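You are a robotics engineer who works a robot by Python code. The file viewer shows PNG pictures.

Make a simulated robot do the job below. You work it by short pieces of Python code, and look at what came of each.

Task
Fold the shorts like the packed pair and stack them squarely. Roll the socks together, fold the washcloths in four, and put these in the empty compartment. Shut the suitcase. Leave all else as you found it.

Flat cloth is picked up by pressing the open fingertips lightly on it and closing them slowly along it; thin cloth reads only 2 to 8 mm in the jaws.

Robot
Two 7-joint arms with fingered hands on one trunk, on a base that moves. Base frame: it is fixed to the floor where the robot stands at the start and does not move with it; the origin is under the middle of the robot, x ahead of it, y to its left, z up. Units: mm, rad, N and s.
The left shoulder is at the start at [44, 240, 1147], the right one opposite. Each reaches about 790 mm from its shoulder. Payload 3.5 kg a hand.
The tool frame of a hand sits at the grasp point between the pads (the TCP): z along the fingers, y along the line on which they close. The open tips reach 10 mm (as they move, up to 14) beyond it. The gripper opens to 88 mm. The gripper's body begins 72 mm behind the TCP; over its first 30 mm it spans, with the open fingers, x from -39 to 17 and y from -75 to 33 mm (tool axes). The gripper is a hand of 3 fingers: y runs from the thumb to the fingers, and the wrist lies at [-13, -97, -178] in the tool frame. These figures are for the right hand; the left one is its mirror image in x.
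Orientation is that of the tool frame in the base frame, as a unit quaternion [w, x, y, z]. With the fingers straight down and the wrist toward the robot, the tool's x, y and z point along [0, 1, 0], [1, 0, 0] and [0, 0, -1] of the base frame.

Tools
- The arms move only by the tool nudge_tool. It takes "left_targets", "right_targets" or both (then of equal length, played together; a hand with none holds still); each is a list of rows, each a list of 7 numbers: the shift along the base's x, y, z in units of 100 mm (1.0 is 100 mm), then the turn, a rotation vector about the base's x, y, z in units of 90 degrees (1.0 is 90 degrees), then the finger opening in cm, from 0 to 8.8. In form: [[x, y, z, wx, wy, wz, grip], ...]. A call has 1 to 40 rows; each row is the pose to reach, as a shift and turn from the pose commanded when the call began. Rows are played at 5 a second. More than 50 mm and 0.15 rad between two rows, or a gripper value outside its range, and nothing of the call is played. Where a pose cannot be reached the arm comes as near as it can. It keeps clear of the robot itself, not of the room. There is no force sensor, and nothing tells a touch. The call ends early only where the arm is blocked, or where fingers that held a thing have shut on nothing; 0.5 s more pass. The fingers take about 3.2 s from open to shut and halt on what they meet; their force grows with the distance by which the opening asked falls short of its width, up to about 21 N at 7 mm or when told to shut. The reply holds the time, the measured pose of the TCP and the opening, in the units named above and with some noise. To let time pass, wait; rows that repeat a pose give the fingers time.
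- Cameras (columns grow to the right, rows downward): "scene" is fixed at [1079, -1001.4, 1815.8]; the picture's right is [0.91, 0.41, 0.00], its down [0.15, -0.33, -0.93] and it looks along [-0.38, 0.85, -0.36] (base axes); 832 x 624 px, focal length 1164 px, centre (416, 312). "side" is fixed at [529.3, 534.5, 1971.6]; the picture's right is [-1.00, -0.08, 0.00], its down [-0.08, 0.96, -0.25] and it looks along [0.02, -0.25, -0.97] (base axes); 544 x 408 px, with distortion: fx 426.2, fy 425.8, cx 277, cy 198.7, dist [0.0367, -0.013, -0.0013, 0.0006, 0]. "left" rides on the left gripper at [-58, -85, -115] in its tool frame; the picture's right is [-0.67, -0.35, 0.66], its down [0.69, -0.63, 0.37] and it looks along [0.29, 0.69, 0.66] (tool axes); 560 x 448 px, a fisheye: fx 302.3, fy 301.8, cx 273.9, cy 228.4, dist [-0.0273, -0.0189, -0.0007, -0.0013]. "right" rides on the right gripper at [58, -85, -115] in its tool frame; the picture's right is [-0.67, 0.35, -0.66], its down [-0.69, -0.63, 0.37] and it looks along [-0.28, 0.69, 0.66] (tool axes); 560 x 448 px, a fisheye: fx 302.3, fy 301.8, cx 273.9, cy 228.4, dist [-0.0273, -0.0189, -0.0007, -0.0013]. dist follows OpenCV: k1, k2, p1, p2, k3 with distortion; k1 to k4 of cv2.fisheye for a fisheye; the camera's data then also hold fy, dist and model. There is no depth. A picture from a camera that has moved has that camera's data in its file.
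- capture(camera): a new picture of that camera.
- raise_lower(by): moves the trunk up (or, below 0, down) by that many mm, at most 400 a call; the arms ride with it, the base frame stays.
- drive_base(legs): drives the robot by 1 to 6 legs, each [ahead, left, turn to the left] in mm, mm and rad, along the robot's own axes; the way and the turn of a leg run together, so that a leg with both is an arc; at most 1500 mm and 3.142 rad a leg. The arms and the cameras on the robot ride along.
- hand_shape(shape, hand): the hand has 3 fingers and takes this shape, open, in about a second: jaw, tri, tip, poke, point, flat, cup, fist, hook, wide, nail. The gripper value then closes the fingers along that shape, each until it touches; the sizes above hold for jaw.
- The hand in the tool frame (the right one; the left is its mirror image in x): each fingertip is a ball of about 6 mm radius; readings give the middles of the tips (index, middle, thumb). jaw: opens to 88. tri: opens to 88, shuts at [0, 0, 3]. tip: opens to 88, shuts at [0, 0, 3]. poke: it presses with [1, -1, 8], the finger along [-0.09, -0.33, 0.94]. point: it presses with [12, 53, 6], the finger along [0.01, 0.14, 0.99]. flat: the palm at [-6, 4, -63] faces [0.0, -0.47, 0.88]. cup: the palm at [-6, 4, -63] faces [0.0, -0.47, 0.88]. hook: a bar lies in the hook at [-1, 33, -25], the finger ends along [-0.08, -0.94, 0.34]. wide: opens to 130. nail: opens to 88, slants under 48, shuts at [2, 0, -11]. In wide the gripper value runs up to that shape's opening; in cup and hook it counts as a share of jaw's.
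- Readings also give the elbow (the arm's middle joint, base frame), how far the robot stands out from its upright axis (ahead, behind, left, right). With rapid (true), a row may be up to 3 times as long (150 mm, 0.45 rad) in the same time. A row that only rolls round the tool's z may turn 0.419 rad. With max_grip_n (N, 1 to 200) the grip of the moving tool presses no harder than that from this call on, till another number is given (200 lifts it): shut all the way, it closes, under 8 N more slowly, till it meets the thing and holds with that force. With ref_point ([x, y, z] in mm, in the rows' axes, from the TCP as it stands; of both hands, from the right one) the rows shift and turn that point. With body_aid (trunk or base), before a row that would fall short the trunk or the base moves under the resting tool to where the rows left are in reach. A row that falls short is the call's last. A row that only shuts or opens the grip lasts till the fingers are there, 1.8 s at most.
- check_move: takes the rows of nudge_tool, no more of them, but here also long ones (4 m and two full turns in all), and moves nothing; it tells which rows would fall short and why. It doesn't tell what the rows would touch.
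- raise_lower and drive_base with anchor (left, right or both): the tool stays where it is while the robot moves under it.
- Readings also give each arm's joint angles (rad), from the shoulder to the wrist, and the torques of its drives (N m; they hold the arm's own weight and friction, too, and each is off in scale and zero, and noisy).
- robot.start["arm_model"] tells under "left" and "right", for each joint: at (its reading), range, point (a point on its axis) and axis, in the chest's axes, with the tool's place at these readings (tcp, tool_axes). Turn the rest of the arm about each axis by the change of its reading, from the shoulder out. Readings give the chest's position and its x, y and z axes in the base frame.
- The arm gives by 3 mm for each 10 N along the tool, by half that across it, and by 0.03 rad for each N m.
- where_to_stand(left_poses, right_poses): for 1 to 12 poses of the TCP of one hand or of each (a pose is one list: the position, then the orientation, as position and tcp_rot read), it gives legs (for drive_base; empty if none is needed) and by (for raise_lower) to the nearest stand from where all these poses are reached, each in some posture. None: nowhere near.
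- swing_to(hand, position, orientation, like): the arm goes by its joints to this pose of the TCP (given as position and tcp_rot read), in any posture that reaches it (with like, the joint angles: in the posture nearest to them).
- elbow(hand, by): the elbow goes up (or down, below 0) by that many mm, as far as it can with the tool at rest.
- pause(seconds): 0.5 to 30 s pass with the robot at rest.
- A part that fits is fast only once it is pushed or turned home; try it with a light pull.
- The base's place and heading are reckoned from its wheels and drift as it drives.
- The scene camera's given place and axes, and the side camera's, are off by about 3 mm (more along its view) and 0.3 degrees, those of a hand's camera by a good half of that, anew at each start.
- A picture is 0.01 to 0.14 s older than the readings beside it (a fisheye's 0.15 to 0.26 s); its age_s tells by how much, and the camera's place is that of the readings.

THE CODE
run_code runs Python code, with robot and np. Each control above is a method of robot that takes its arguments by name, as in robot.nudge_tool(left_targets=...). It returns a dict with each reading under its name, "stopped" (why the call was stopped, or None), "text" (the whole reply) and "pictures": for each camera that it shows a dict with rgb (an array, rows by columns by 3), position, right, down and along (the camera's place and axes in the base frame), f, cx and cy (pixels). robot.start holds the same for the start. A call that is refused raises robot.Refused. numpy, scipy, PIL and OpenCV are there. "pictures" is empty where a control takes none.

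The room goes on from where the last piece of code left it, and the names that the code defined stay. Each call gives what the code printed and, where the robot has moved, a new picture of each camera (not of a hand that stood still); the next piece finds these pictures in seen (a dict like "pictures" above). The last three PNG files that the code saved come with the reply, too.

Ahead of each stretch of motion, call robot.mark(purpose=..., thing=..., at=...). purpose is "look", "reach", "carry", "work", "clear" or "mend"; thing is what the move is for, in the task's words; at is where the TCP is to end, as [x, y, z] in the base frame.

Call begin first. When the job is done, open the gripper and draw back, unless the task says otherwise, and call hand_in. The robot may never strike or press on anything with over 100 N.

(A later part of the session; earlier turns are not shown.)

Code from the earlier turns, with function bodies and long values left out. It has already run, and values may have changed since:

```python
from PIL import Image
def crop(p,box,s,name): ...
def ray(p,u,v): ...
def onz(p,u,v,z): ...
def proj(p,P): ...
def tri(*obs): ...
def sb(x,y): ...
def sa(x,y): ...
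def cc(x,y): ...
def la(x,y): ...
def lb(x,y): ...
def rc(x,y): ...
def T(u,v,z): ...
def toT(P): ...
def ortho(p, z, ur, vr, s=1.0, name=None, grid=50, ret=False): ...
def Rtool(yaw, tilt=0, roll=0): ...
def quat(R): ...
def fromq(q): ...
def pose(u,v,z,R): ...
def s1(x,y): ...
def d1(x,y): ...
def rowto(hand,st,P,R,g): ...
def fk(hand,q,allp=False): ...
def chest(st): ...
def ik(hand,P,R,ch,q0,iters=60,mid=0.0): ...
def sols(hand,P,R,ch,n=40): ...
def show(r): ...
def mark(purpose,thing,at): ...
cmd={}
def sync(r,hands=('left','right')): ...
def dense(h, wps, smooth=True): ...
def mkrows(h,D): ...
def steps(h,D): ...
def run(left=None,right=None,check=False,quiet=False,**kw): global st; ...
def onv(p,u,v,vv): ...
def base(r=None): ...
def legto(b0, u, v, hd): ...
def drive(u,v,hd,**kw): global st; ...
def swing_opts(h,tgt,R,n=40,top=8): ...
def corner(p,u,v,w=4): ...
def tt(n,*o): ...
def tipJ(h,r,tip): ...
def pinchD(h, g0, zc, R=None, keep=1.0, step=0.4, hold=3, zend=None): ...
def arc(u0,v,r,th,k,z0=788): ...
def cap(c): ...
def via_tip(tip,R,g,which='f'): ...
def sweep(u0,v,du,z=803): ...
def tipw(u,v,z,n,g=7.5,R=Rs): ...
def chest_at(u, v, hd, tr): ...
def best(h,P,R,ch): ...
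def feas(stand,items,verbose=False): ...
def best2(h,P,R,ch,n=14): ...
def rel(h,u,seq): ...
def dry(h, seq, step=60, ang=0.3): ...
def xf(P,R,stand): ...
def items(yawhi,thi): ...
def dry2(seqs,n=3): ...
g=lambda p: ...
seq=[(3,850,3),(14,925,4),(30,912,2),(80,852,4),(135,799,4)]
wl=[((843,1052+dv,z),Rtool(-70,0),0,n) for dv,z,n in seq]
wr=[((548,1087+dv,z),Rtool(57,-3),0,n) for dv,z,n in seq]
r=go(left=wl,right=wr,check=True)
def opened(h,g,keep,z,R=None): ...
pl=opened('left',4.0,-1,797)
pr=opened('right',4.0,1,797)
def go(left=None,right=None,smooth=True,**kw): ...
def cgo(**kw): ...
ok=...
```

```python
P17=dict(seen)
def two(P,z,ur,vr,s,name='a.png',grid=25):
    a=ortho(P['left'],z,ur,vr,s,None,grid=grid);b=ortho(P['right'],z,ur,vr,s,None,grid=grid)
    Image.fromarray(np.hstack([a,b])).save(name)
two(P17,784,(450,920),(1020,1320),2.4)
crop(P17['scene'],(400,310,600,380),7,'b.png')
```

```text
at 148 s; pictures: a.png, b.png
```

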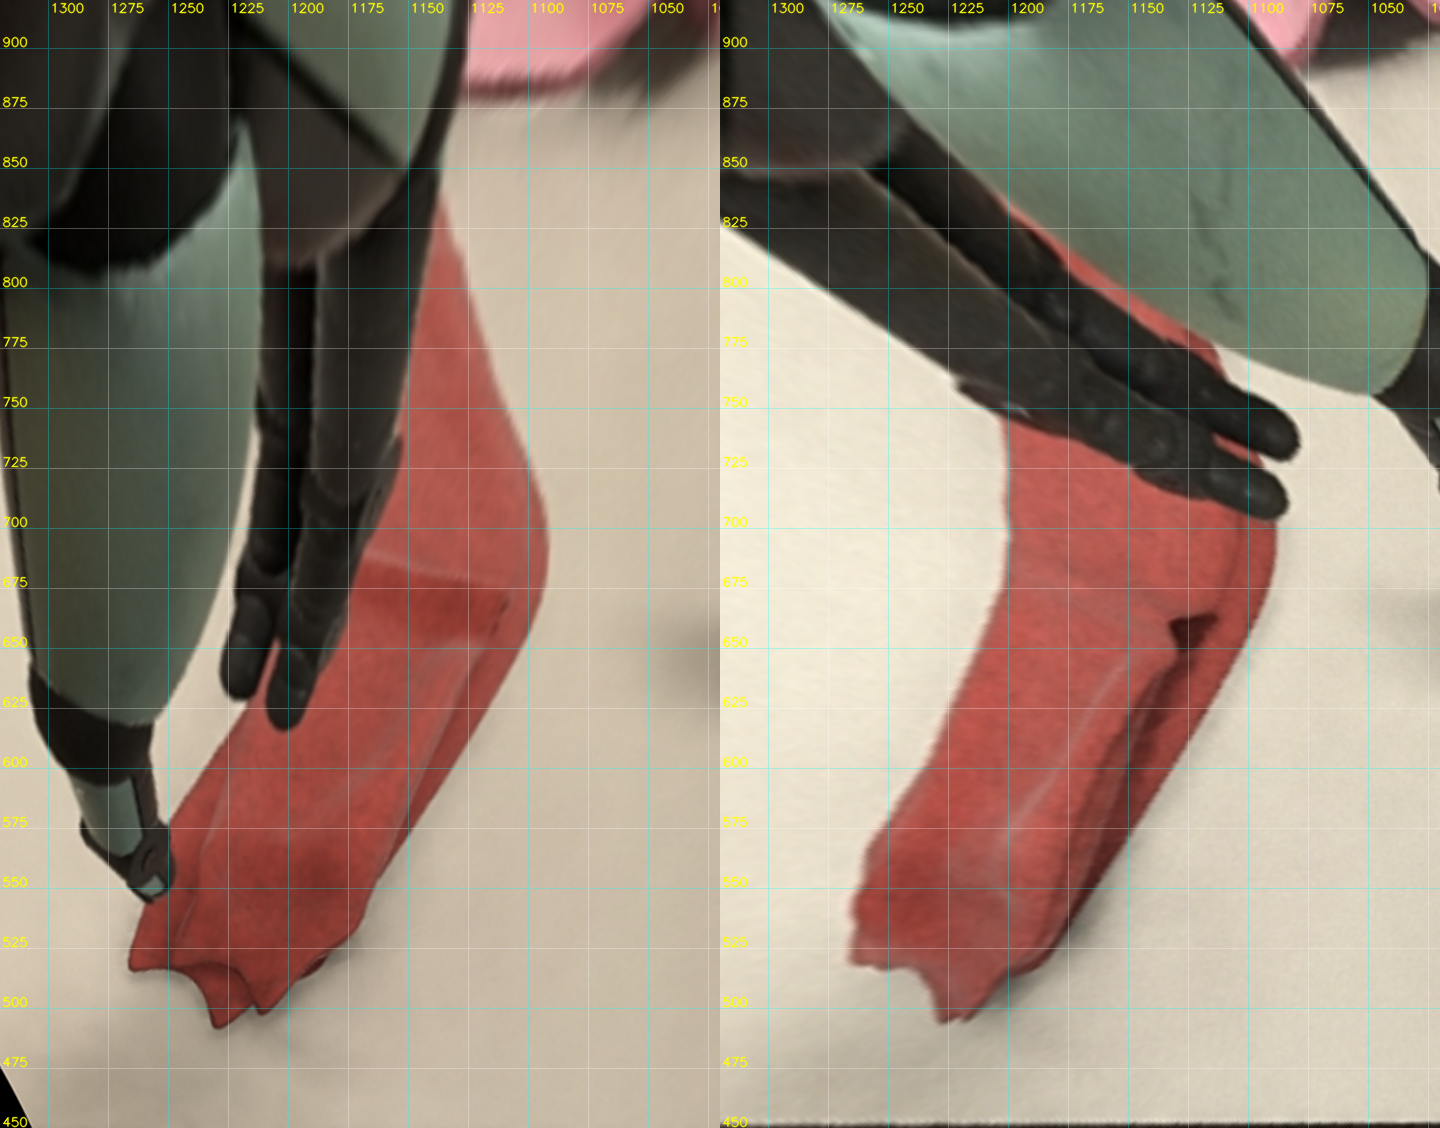

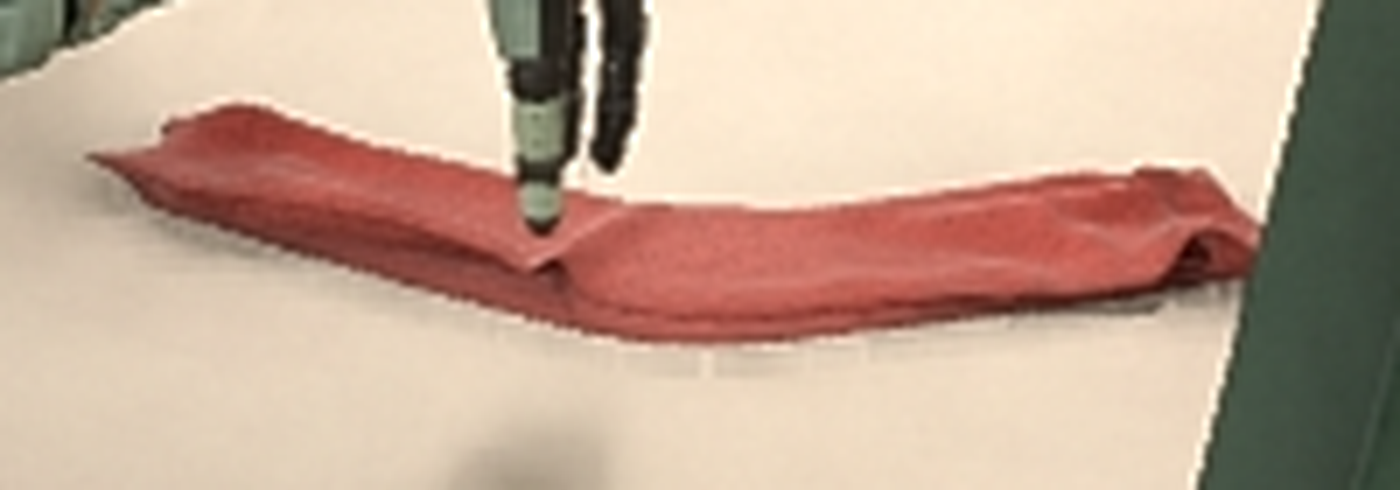

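```python
def axis(O,yaw):
    d=np.array([np.cos(np.radians(yaw)),np.sin(np.radians(yaw)),0]);O=np.array([O[0],O[1],0.])
    return lambda s,z,l=0: O+d*s+np.array([-d[1]*l,d[0]*l,z])
ax=axis((497,1221),-27);Y=-27
mark('work','socks',ax(50,800))
cgo(left=[(ax(24,815),Rtool(Y,0),5.0,3),(ax(24,788.5),None,None,4)])
run(pinchD('left',5.0,788.5,keep=-1,hold=3),quiet=True)
cgo(left=[(ax(50,800),Rtool(Y,-20),0,3),(ax(60,808),Rtool(Y,-48),0,4)])
def look(box=(400,290,600,380)):
    p=cap('scene');q=cap('right')
    a=Image.fromarray(p['rgb']).crop(box);a=a.resize((a.width*6,a.height*6),Image.LANCZOS);a.save('a.png')
    crop(q,(100,0,360,260),4,'b.png');return q
q=look()
```

```text
left 7 rows; max step [22.935  0.035]
every row is in reach
left: T[ 518.2 1209.7  791.9] y[ 0.89 -0.45  0.01] z[ 0.01 -0.   -1.  ] open 49.7 el[ 325. 1527. 1016.] q[ 0.82  1.26 -0.96  2.3   0.96 -1.22  1.32]
    tips [[-5.4, 31.3, 3.4], [9.2, 30.1, 2.9], [0.2, -31.7, 3.3]] tq [5.98, 5.69, 2.84, 0.46, 0.13, -0.27, 0.02]
right: T[659.5 989.5 880.4] y[0.17 0.98 0.  ] z[ 0.  0. -1.] open 38.3 el[ 419.  725. 1032.] q[ 1.43  0.56 -0.92  1.16  2.05 -1.42 -0.32]
    tips [[5.4, 26.1, 3.0], [-9.3, 25.7, 2.8], [0.0, -26.3, 2.6]] tq [22.33, 4.01, 6.56, 0.47, 0.3, 0.26, -0.05]
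base [  62. 1052.] hd -4.5 chest [  96. 1048. 1095.] bow 12.0 travel [-175.0, 280.0] t 149.8
left joints allow a turn about the tool's z of: [5.061, -1.047]
left 7 rows; max step [5.072 0.122]
every row is in reach
left: T[ 550.3 1193.5  809.1] y[ 0.6  -0.3  -0.74] z[-0.66  0.34 -0.67] open 5.0 el[ 445. 1402. 1053.] q[ 1.41  0.88 -1.27  1.54  2.15 -1.92  1.18]
    tips [[-1.1, 7.2, 3.1], [10.4, 5.9, 1.0], [-0.2, -4.3, 0.8]] tq [14.28, 4.55, 7.18, 0.77, -0.03, 0.01, 0.05]
right: T[659.8 989.6 880.7] y[0.17 0.98 0.  ] z[ 0.  0. -1.] open 38.3 el[ 420.  724. 1033.] q[ 1.43  0.57 -0.92  1.17  2.05 -1.42 -0.31]
    tips [[5.4, 26.1, 3.0], [-9.3, 25.7, 2.8], [0.0, -26.3, 2.6]] tq [21.27, 4.71, 6.6, 0.56, 0.28, 0.3, -0.07]
base [  62. 1052.] hd -4.5 chest [  98. 1048. 1095.] bow 12.1 travel [-175.0, 280.0] t 154.8
left joints allow a turn about the tool's z of: [1.222, -1.396]
at 155 s; pictures: scene, left, side, a.png, b.png
```

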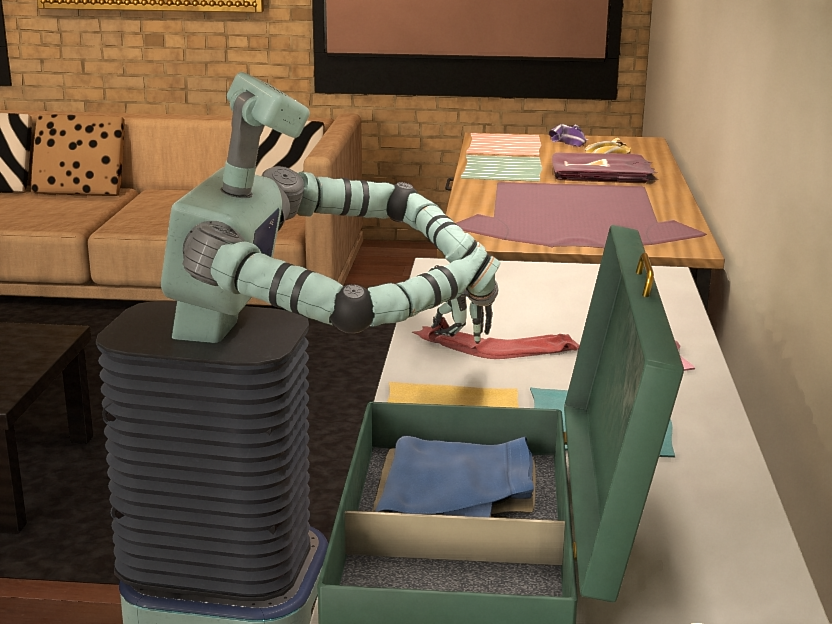

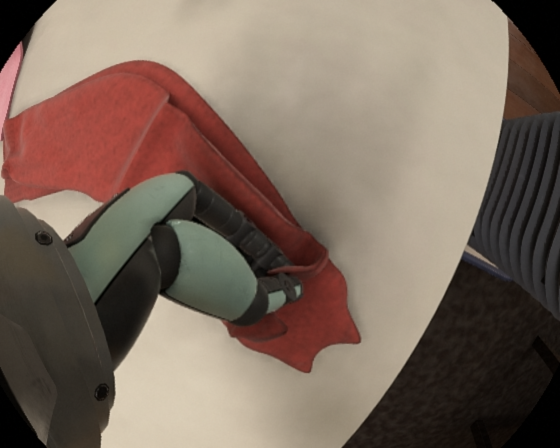

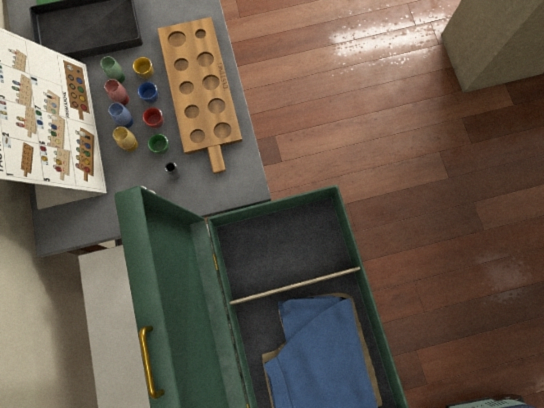

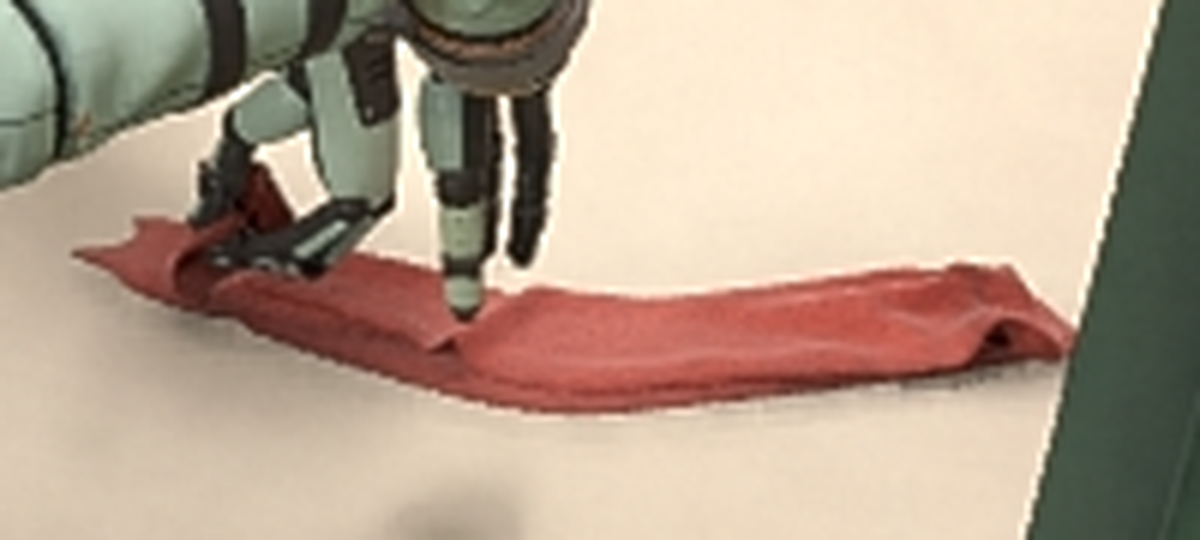

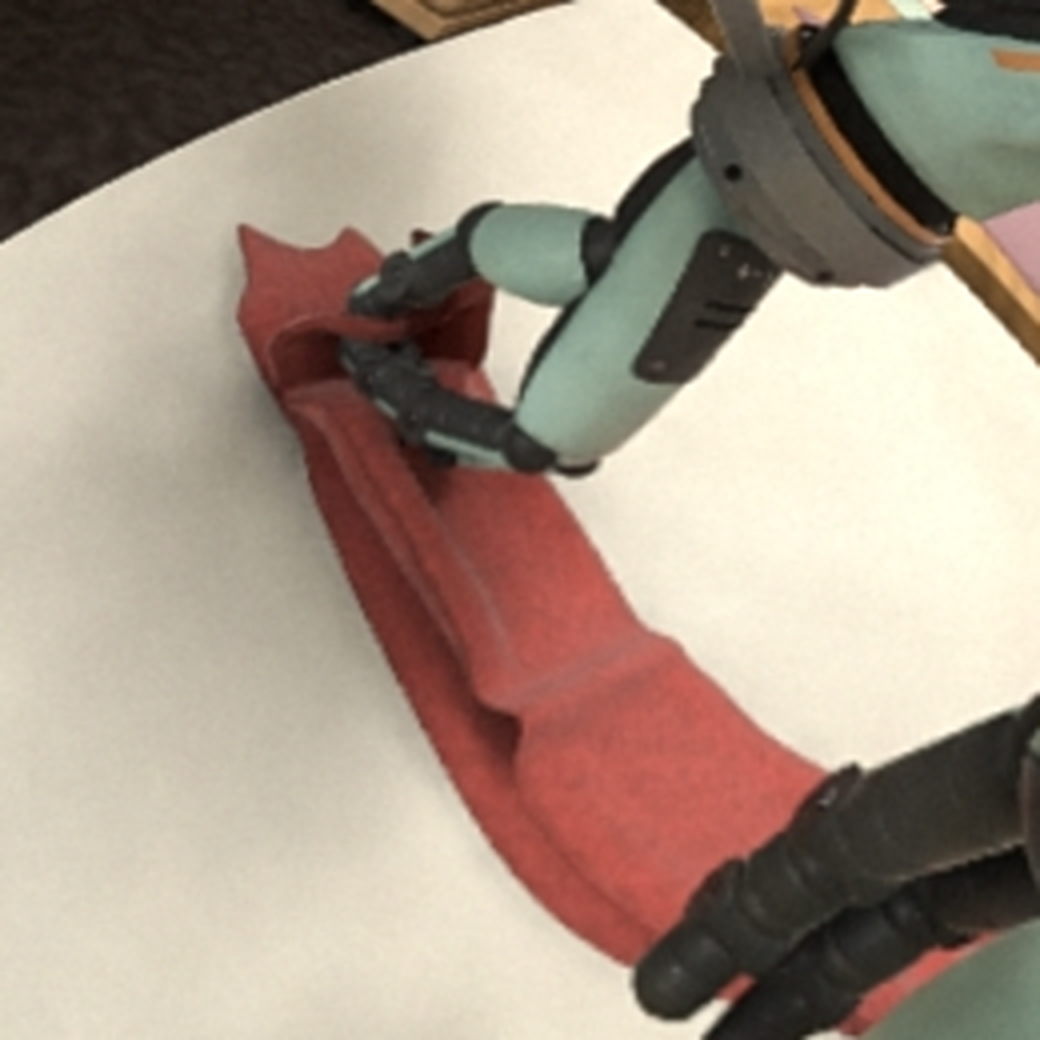

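```python
ZT=778.0
def two_tips(ax,Y,sT,zT,sF,zF,l=0):
    # centres of thumb and finger tips in the rolling plane -> TCP pose and opening
    span=np.hypot(sF-sT,zF-zT);t=np.degrees(np.arctan2(zF-zT,sF-sT));R=Rtool(Y,t)
    mid=ax((sT+sF)/2,(zT+zF)/2,l);return (mid-toT(R.as_matrix()[:,2])*3.0,R,max(0,(span-12.3)/10))
def scoop(ax,Y,sT,sF,dz,press=2.5,step=4.0,last=24,hold=3,sgn=1):
    # thumb runs along the table to the resting fingers
    D=[];s=sT
    while sF-s>last:
        s+=step;d=dz*min(1,(sF-s)/40*0.5+0.5)
        D.append(two_tips(ax,Y,s,ZT+6-press,sF,ZT+6-press+d))
    p,R,g_=D[-1]
    for i in range(hold):
        q,_,_=two_tips(ax,Y,min(s+4*(i+1),sF-15),ZT+6-press+1,sF,ZT+6-press+1+dz*.6);D.append((q,R,0.0))
    return D
mark('mend','socks',ax(28,790))
w0=two_tips(ax,Y,-12,ZT+18,62,ZT+20);w1=two_tips(ax,Y,-12,ZT+3.5,62,ZT+3.5+5.5)
cgo(left=[(ax(52,808),Rtool(Y,-25),2.0,4),w0+(7,),w1+(3,)])
run(scoop(ax,Y,-12,62,5.5))
q=look()
```

```text
left 14 rows; max step [5.709 0.1  ]
every row is in reach
left: T[ 519.1 1209.   791.7] y[ 0.89 -0.45  0.07] z[ 0.06 -0.03 -1.  ] open 61.2 el[ 318. 1531. 1015.] q[ 0.79  1.27 -0.96  2.32  0.85 -1.16  1.34]
    tips [[-5.1, 37.3, 3.7], [8.9, 37.4, 3.2], [-0.3, -38.5, 1.3]] tq [4.51, 5.08, 2.25, 0.97, 0.25, -0.2, -0.06]
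right: T[659.6 989.5 880.2] y[0.17 0.98 0.  ] z[-0.  0. -1.] open 38.3 el[ 419.  725. 1032.] q[ 1.43  0.56 -0.92  1.16  2.05 -1.42 -0.32]
    tips [[5.4, 26.1, 3.0], [-9.3, 25.7, 2.8], [0.0, -26.3, 2.6]] tq [22.42, 4.51, 6.65, 0.85, 0.27, 0.27, 0.03]
base [  62. 1053.] hd -4.5 chest [  96. 1048. 1095.] bow 12.0 travel [-175.0, 280.0] t 158.1
left joints allow a turn about the tool's z of: [0.524, -1.047]
left: T[ 544.5 1196.7  789.9] y[ 0.88 -0.44  0.19] z[ 0.17 -0.09 -0.98] open 9.2 el[ 316. 1525.  993.] q[ 0.74  1.21 -0.92  2.26  0.66 -1.08  1.35]
    tips [[-6.3, 11.5, 3.0], [9.8, 9.0, 2.6], [-2.4, -2.6, -0.3]] tq [5.89, 5.55, 3.13, 1.71, 0.23, 0.0, 0.08]
right: T[659.6 989.8 880.7] y[0.17 0.98 0.  ] z[ 0.  0. -1.] open 38.3 el[ 420.  725. 1033.] q[ 1.43  0.56 -0.92  1.16  2.05 -1.42 -0.32]
    tips [[5.4, 26.1, 3.0], [-9.3, 25.7, 2.8], [0.0, -26.3, 2.6]] tq [21.65, 4.15, 6.44, 0.66, 0.25, 0.3, -0.01]
base [  62. 1053.] hd -4.5 chest [  96. 1048. 1095.] bow 12.0 travel [-175.0, 280.0] t 161.9
left joints allow a turn about the tool's z of: [0.524, -1.745]
at 162 s; pictures: scene, left, side, a.png, b.png
```

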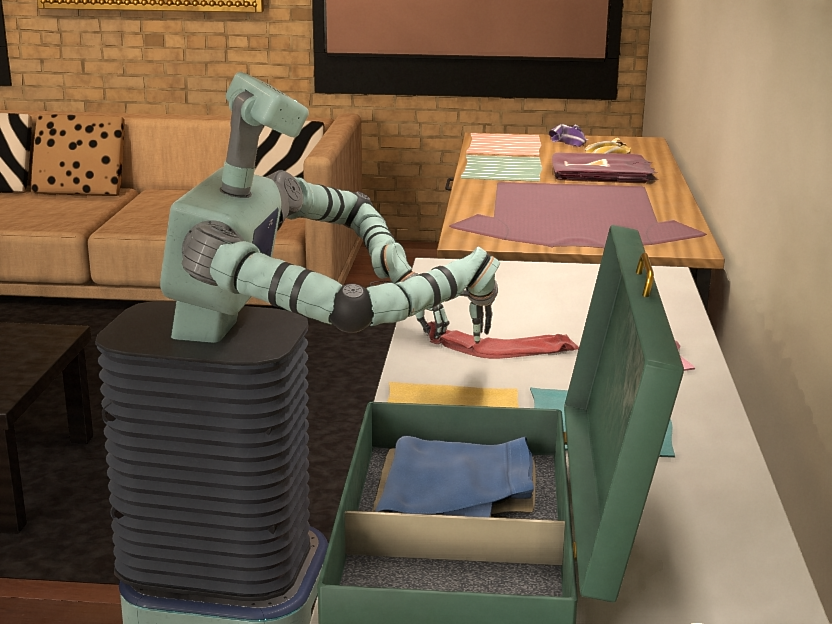

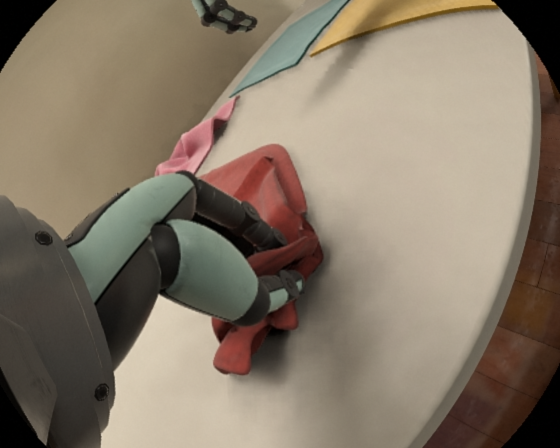

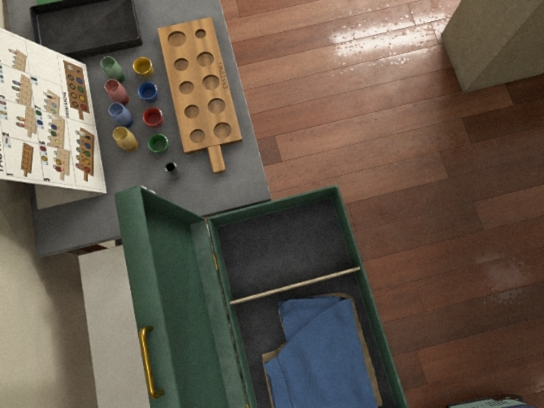

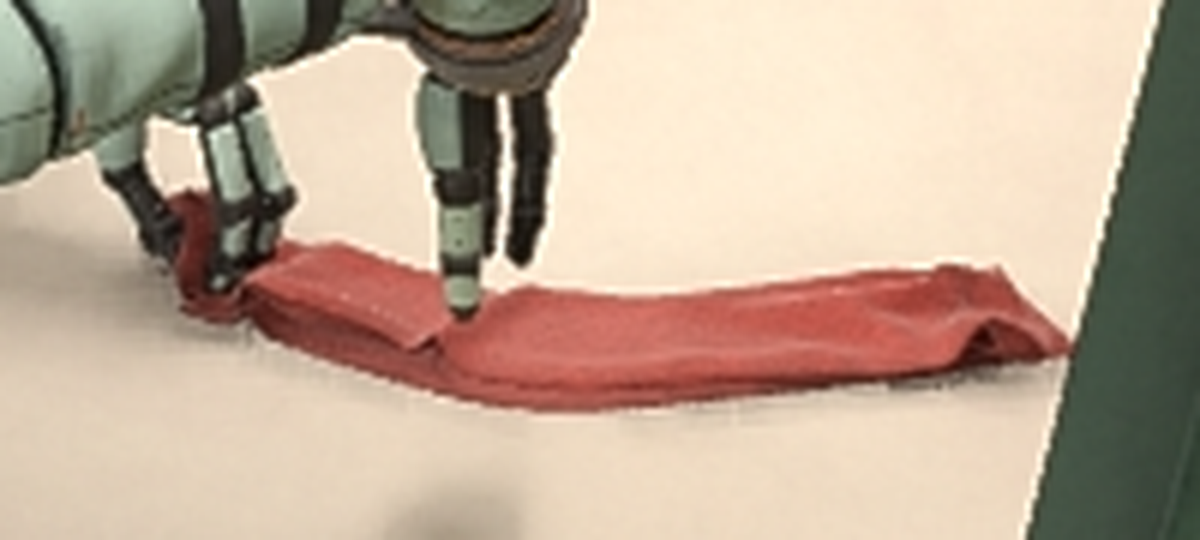

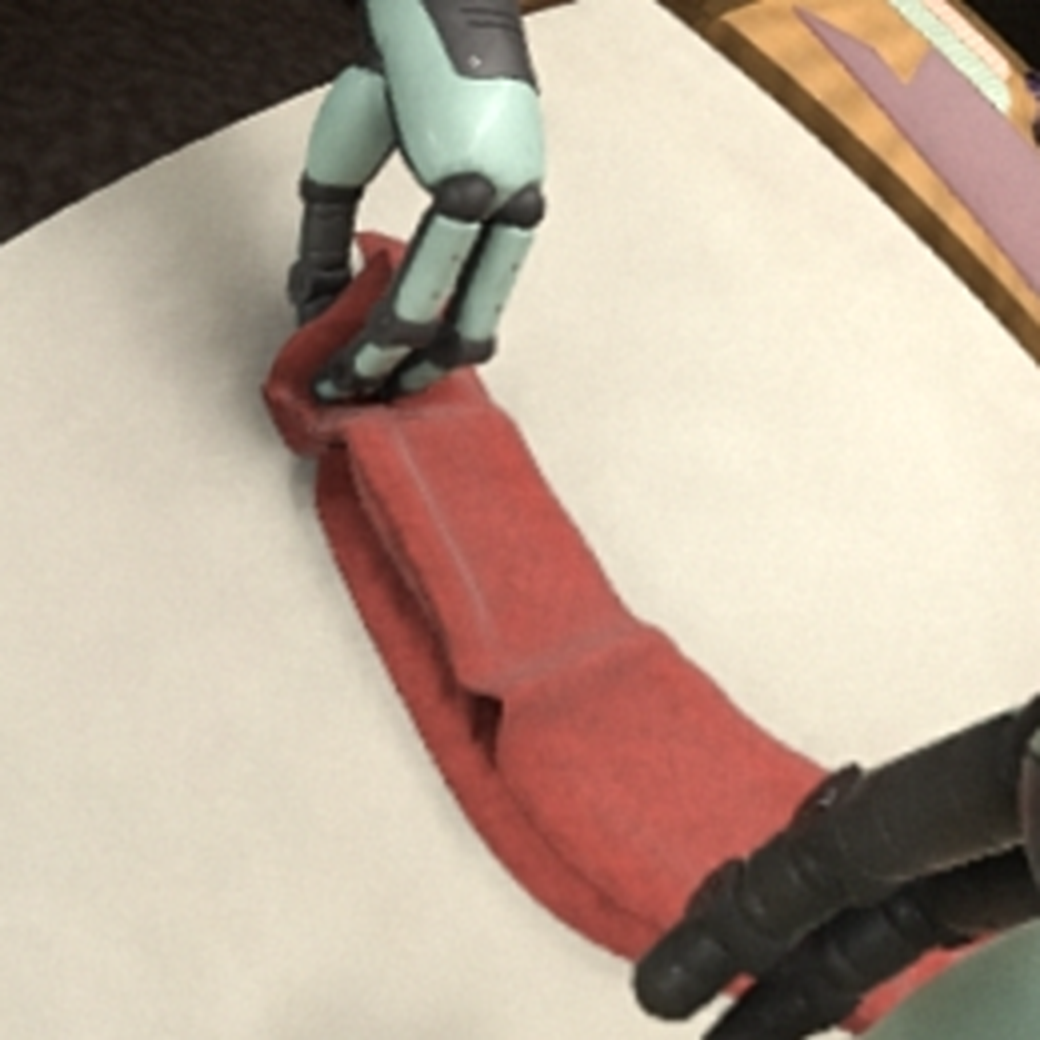

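```python
mark('work','socks',ax(110,805))
W=[(ax(56,801),Rtool(Y,-18),0,4),(ax(68,809),Rtool(Y,-48),0,4),two_tips(ax,Y,72,812,96,800)+(4,),two_tips(ax,Y,82,801,128,799)+(4,),two_tips(ax,Y,80,825,136,822)+(3,)]
cgo(left=W)
q=look()
```

```text
left 19 rows; max step [11.367  0.131]
every row is in reach
left: T[ 592.9 1171.9  826.9] y[ 0.89 -0.45 -0.05] z[-0.05  0.02 -1.  ] open 42.8 el[ 387. 1479. 1028.] q[ 1.11  1.1  -1.01  2.02  1.26 -1.31  1.2 ]
    tips [[-5.0, 27.2, 3.2], [8.9, 28.3, 2.8], [0.1, -27.9, 1.8]] tq [12.18, 4.84, 6.95, 1.01, -0.16, 0.08, 0.03]
right: T[659.9 989.7 880.4] y[0.17 0.98 0.  ] z[ 0.  0. -1.] open 38.3 el[ 420.  724. 1033.] q[ 1.43  0.57 -0.92  1.16  2.05 -1.42 -0.32]
    tips [[5.4, 26.1, 3.0], [-9.3, 25.7, 2.8], [0.0, -26.3, 2.6]] tq [21.72, 4.46, 6.53, 0.49, 0.29, 0.3, -0.05]
base [  62. 1052.] hd -4.5 chest [  98. 1048. 1095.] bow 12.1 travel [-175.0, 280.0] t 166.3
left joints allow a turn about the tool's z of: [2.443, -1.222]
at 167 s; pictures: scene, left, side, a.png, b.png
```

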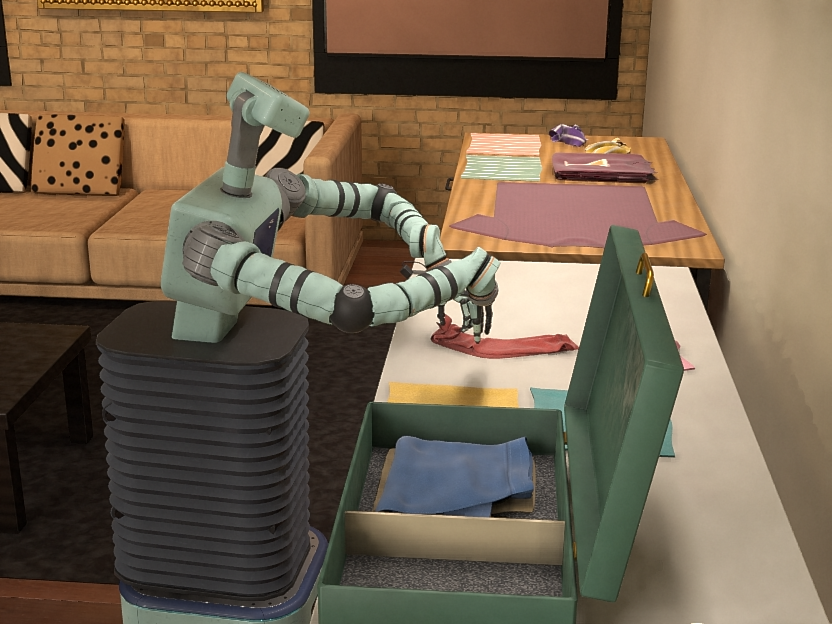

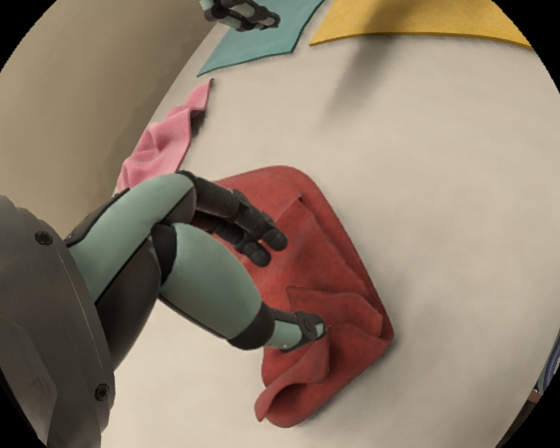

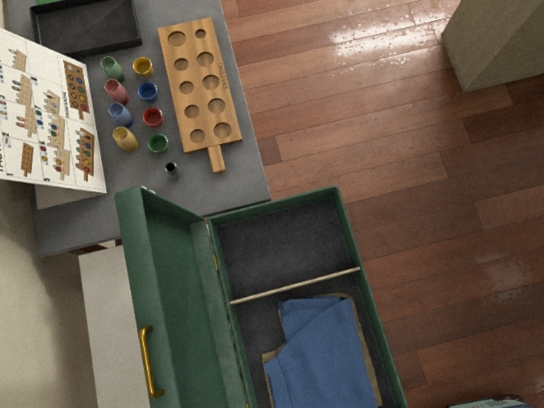

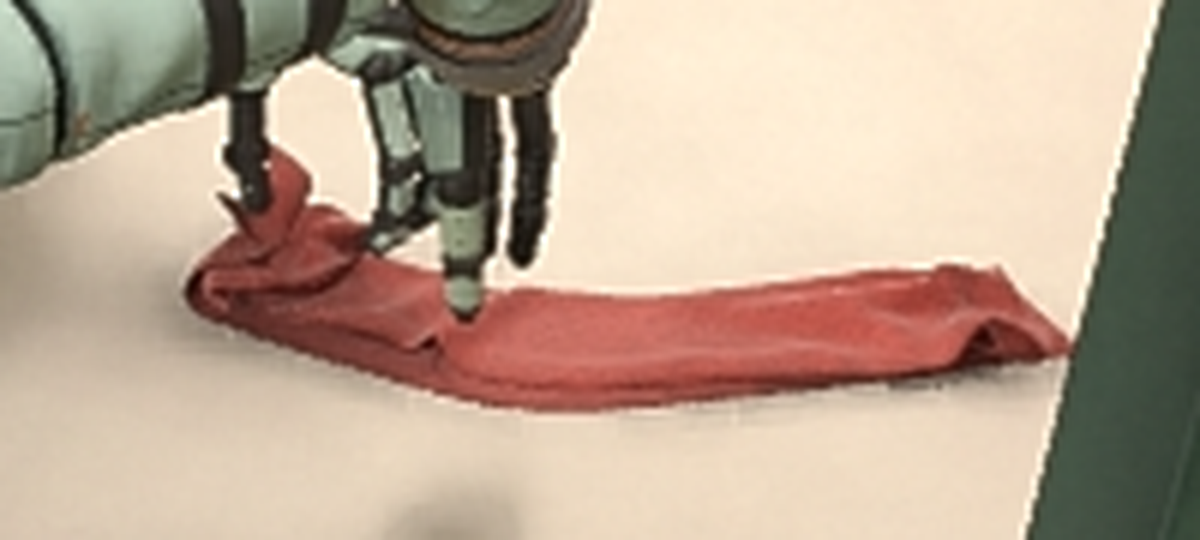

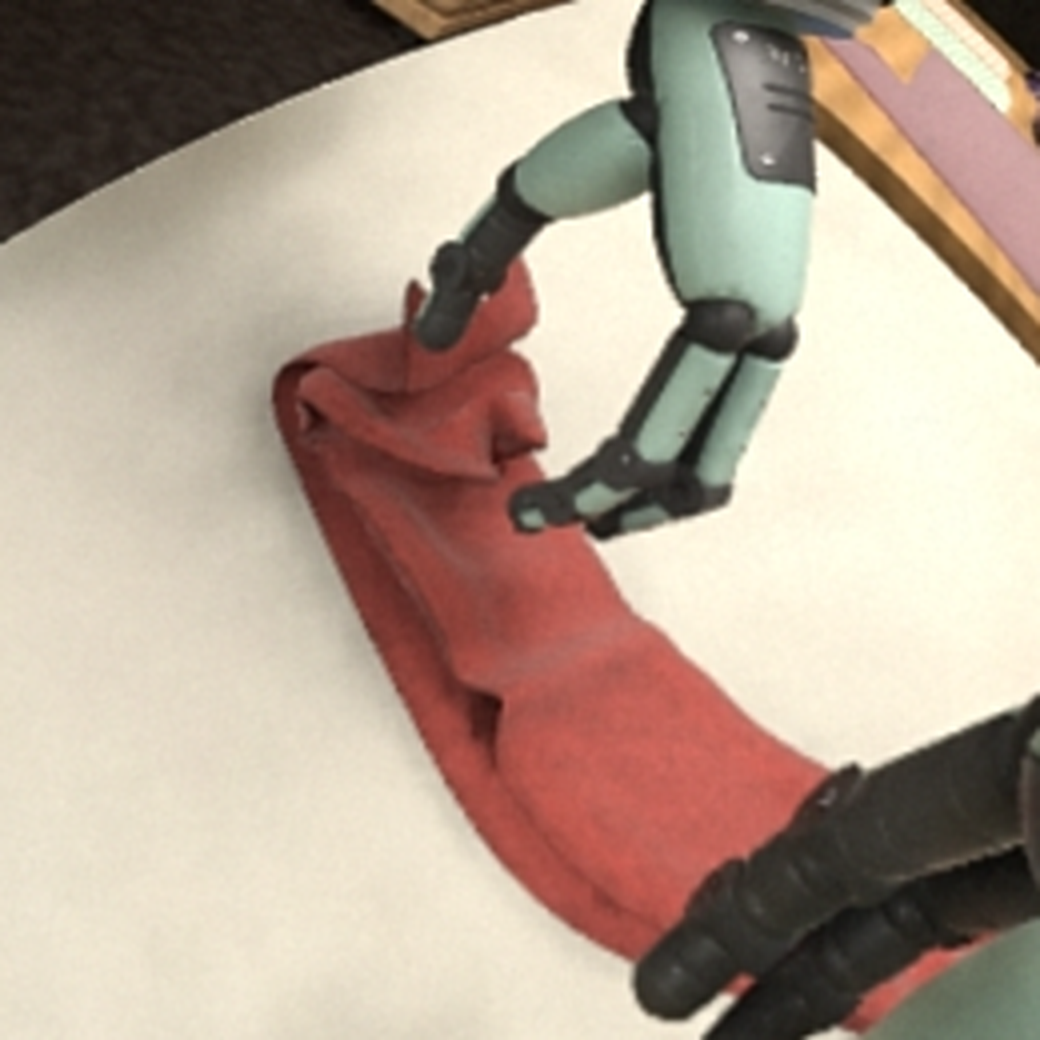

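```python
P18={'left':seen['left'],'right':q}
two(P18,790,(480,780),(1060,1300),3,'a.png')
print([ax(s,0).round() for s in (50,100,150)])
```

```text
[array([ 542., 1198.,    0.]), array([ 586., 1176.,    0.]), array([ 631., 1153.,    0.])]
at 167 s; pictures: a.png
```

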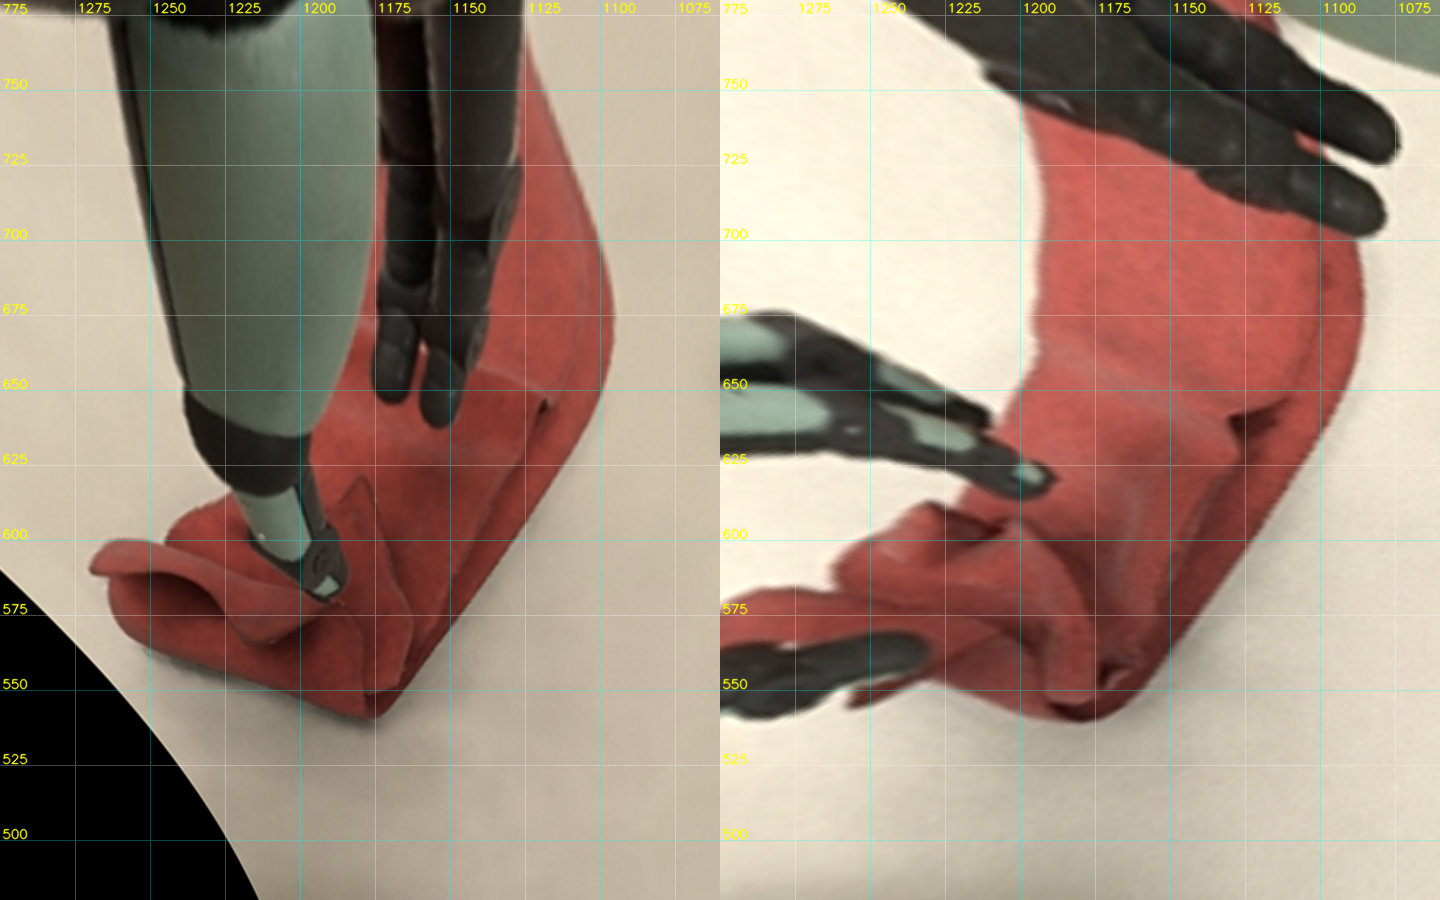

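```python
def scoop2(sT,sF,zF,gap,zT=785.5,zT1=None,step=4.5):
    D=[];n=int(np.ceil((sF-sT-gap-12.3)/step));zT1=zT1 or zT
    for i in range(1,n+1):
        f=i/n;D.append(two_tips(ax,Y,sT+(sF-gap-12.3-sT)*f,zT+(zT1-zT)*f**2,sF,zF))
    return D
ax=axis((552,1210),-24);Y=-24
mark('work','socks',ax(80,810))
cgo(left=[two_tips(ax,Y,10,822,75,826)+(4,),two_tips(ax,Y,-14,806,52,812)+(3,),two_tips(ax,Y,-14,785.5,52,793)+(3,)],quiet=True)
D=scoop2(-14,52,793,13,zT1=788);D+=[(D[-1][0],D[-1][1],0.8)]
run(D)
q=look()
```

```text
left 10 rows; max step [12.294  0.032]
every row is in reach
left: T[ 586.9 1193.6  794.9] y[ 0.9 -0.4  0.2] z[ 0.18 -0.08 -0.98] open 9.7 el[ 338. 1510.  990.] q[ 0.82  1.15 -0.93  2.13  0.73 -1.09  1.32]
    tips [[-4.9, 8.7, 2.6], [8.8, 10.8, 3.3], [0.2, -8.4, 1.6]] tq [8.02, 5.49, 5.4, 2.07, -0.15, -0.02, 0.06]
right: T[659.8 989.7 880.6] y[0.17 0.98 0.  ] z[ 0.  0. -1.] open 38.3 el[ 420.  724. 1033.] q[ 1.43  0.57 -0.92  1.16  2.05 -1.42 -0.32]
    tips [[5.4, 26.1, 3.0], [-9.3, 25.7, 2.8], [0.0, -26.3, 2.6]] tq [21.7, 4.42, 6.55, 0.66, 0.26, 0.28, -0.04]
base [  62. 1052.] hd -4.5 chest [  97. 1048. 1095.] bow 12.1 travel [-175.0, 280.0] t 172.3
left joints allow a turn about the tool's z of: [0.524, -1.92]
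at 173 s; pictures: scene, left, side, a.png, b.png
```

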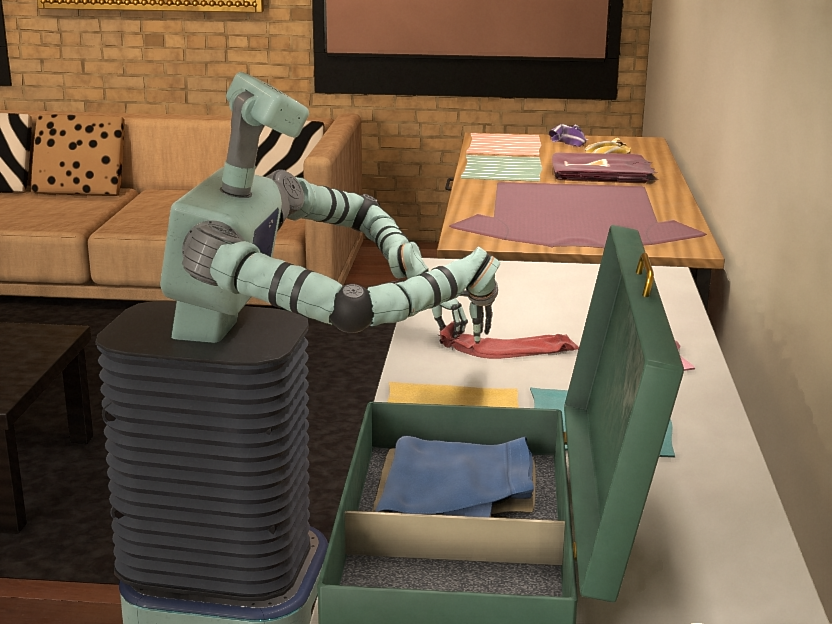

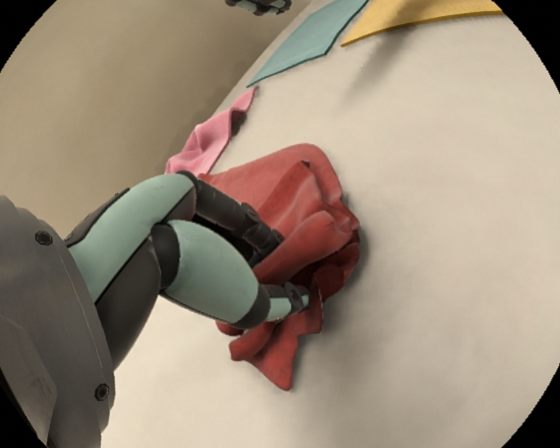

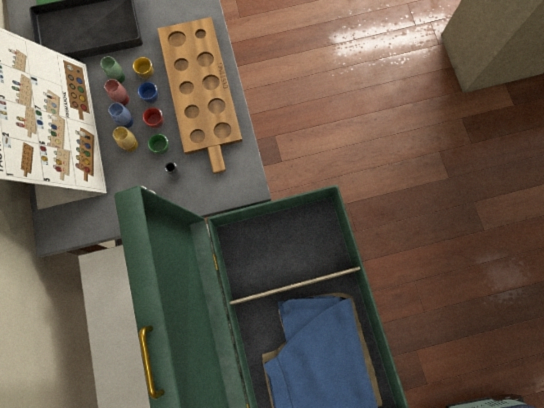

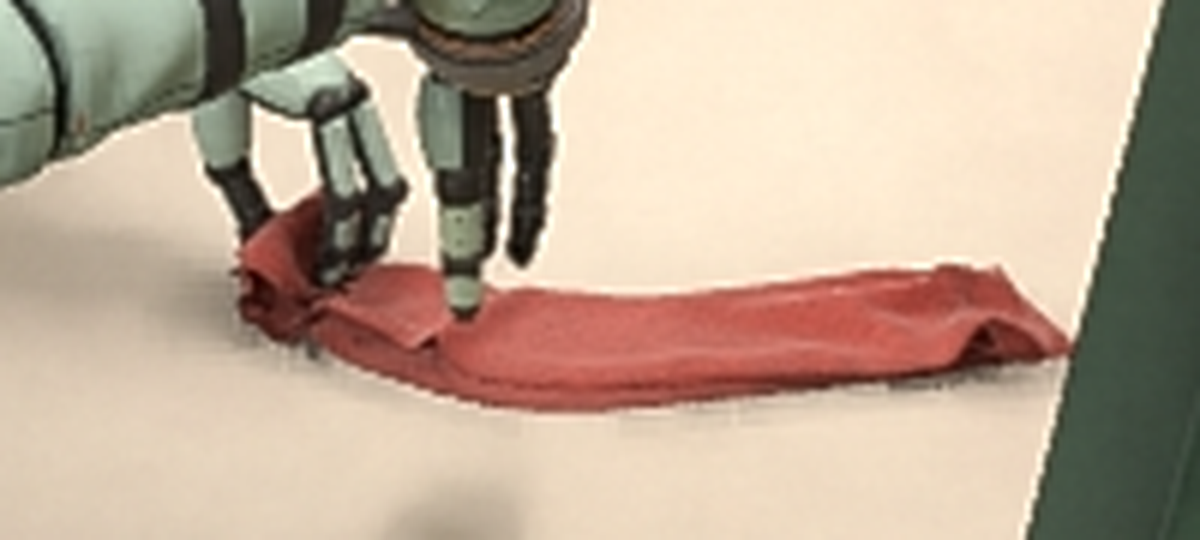

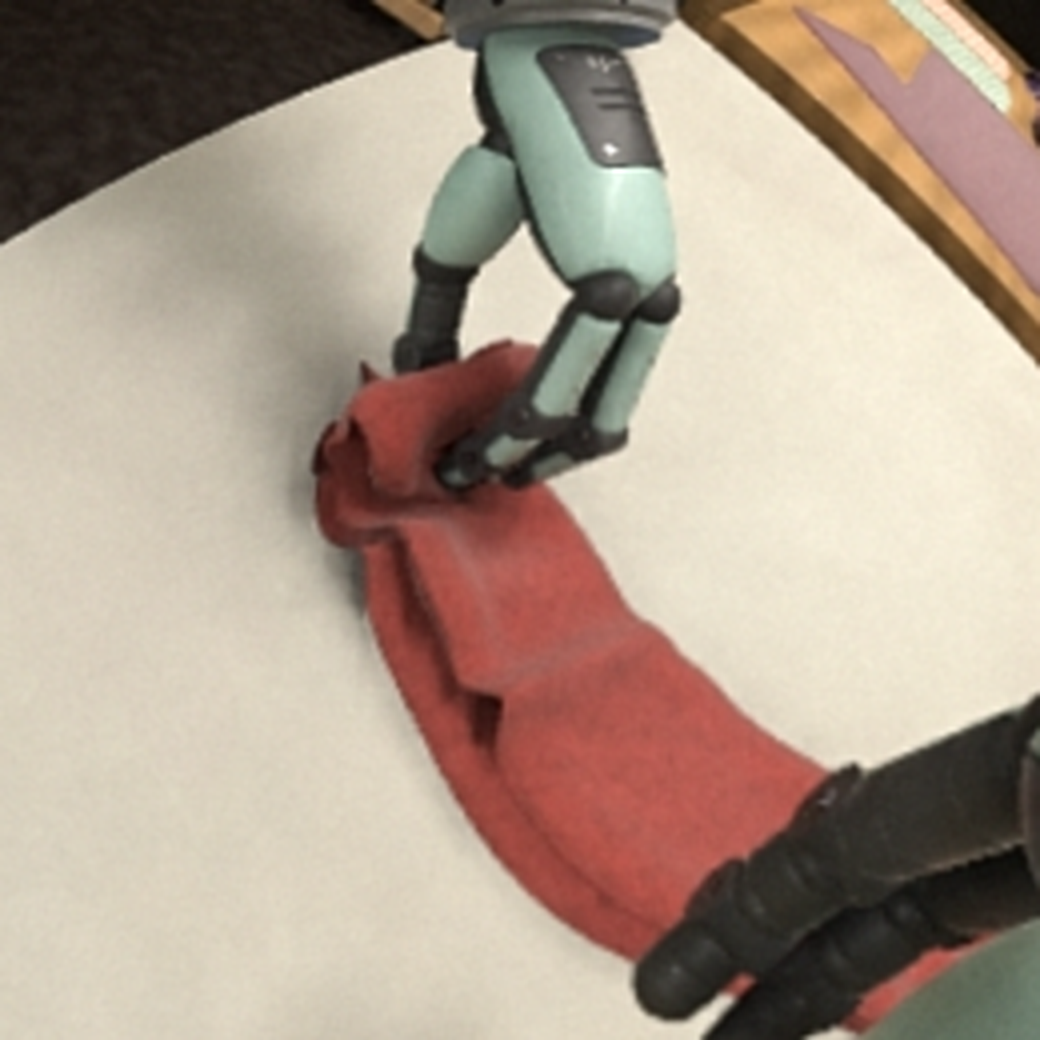

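```python
crop(seen['left'],(190,170,400,410),5,'a.png')
crop(q,(165,60,255,160),10,'b.png')
```

```text
at 173 s; pictures: a.png, b.png
```

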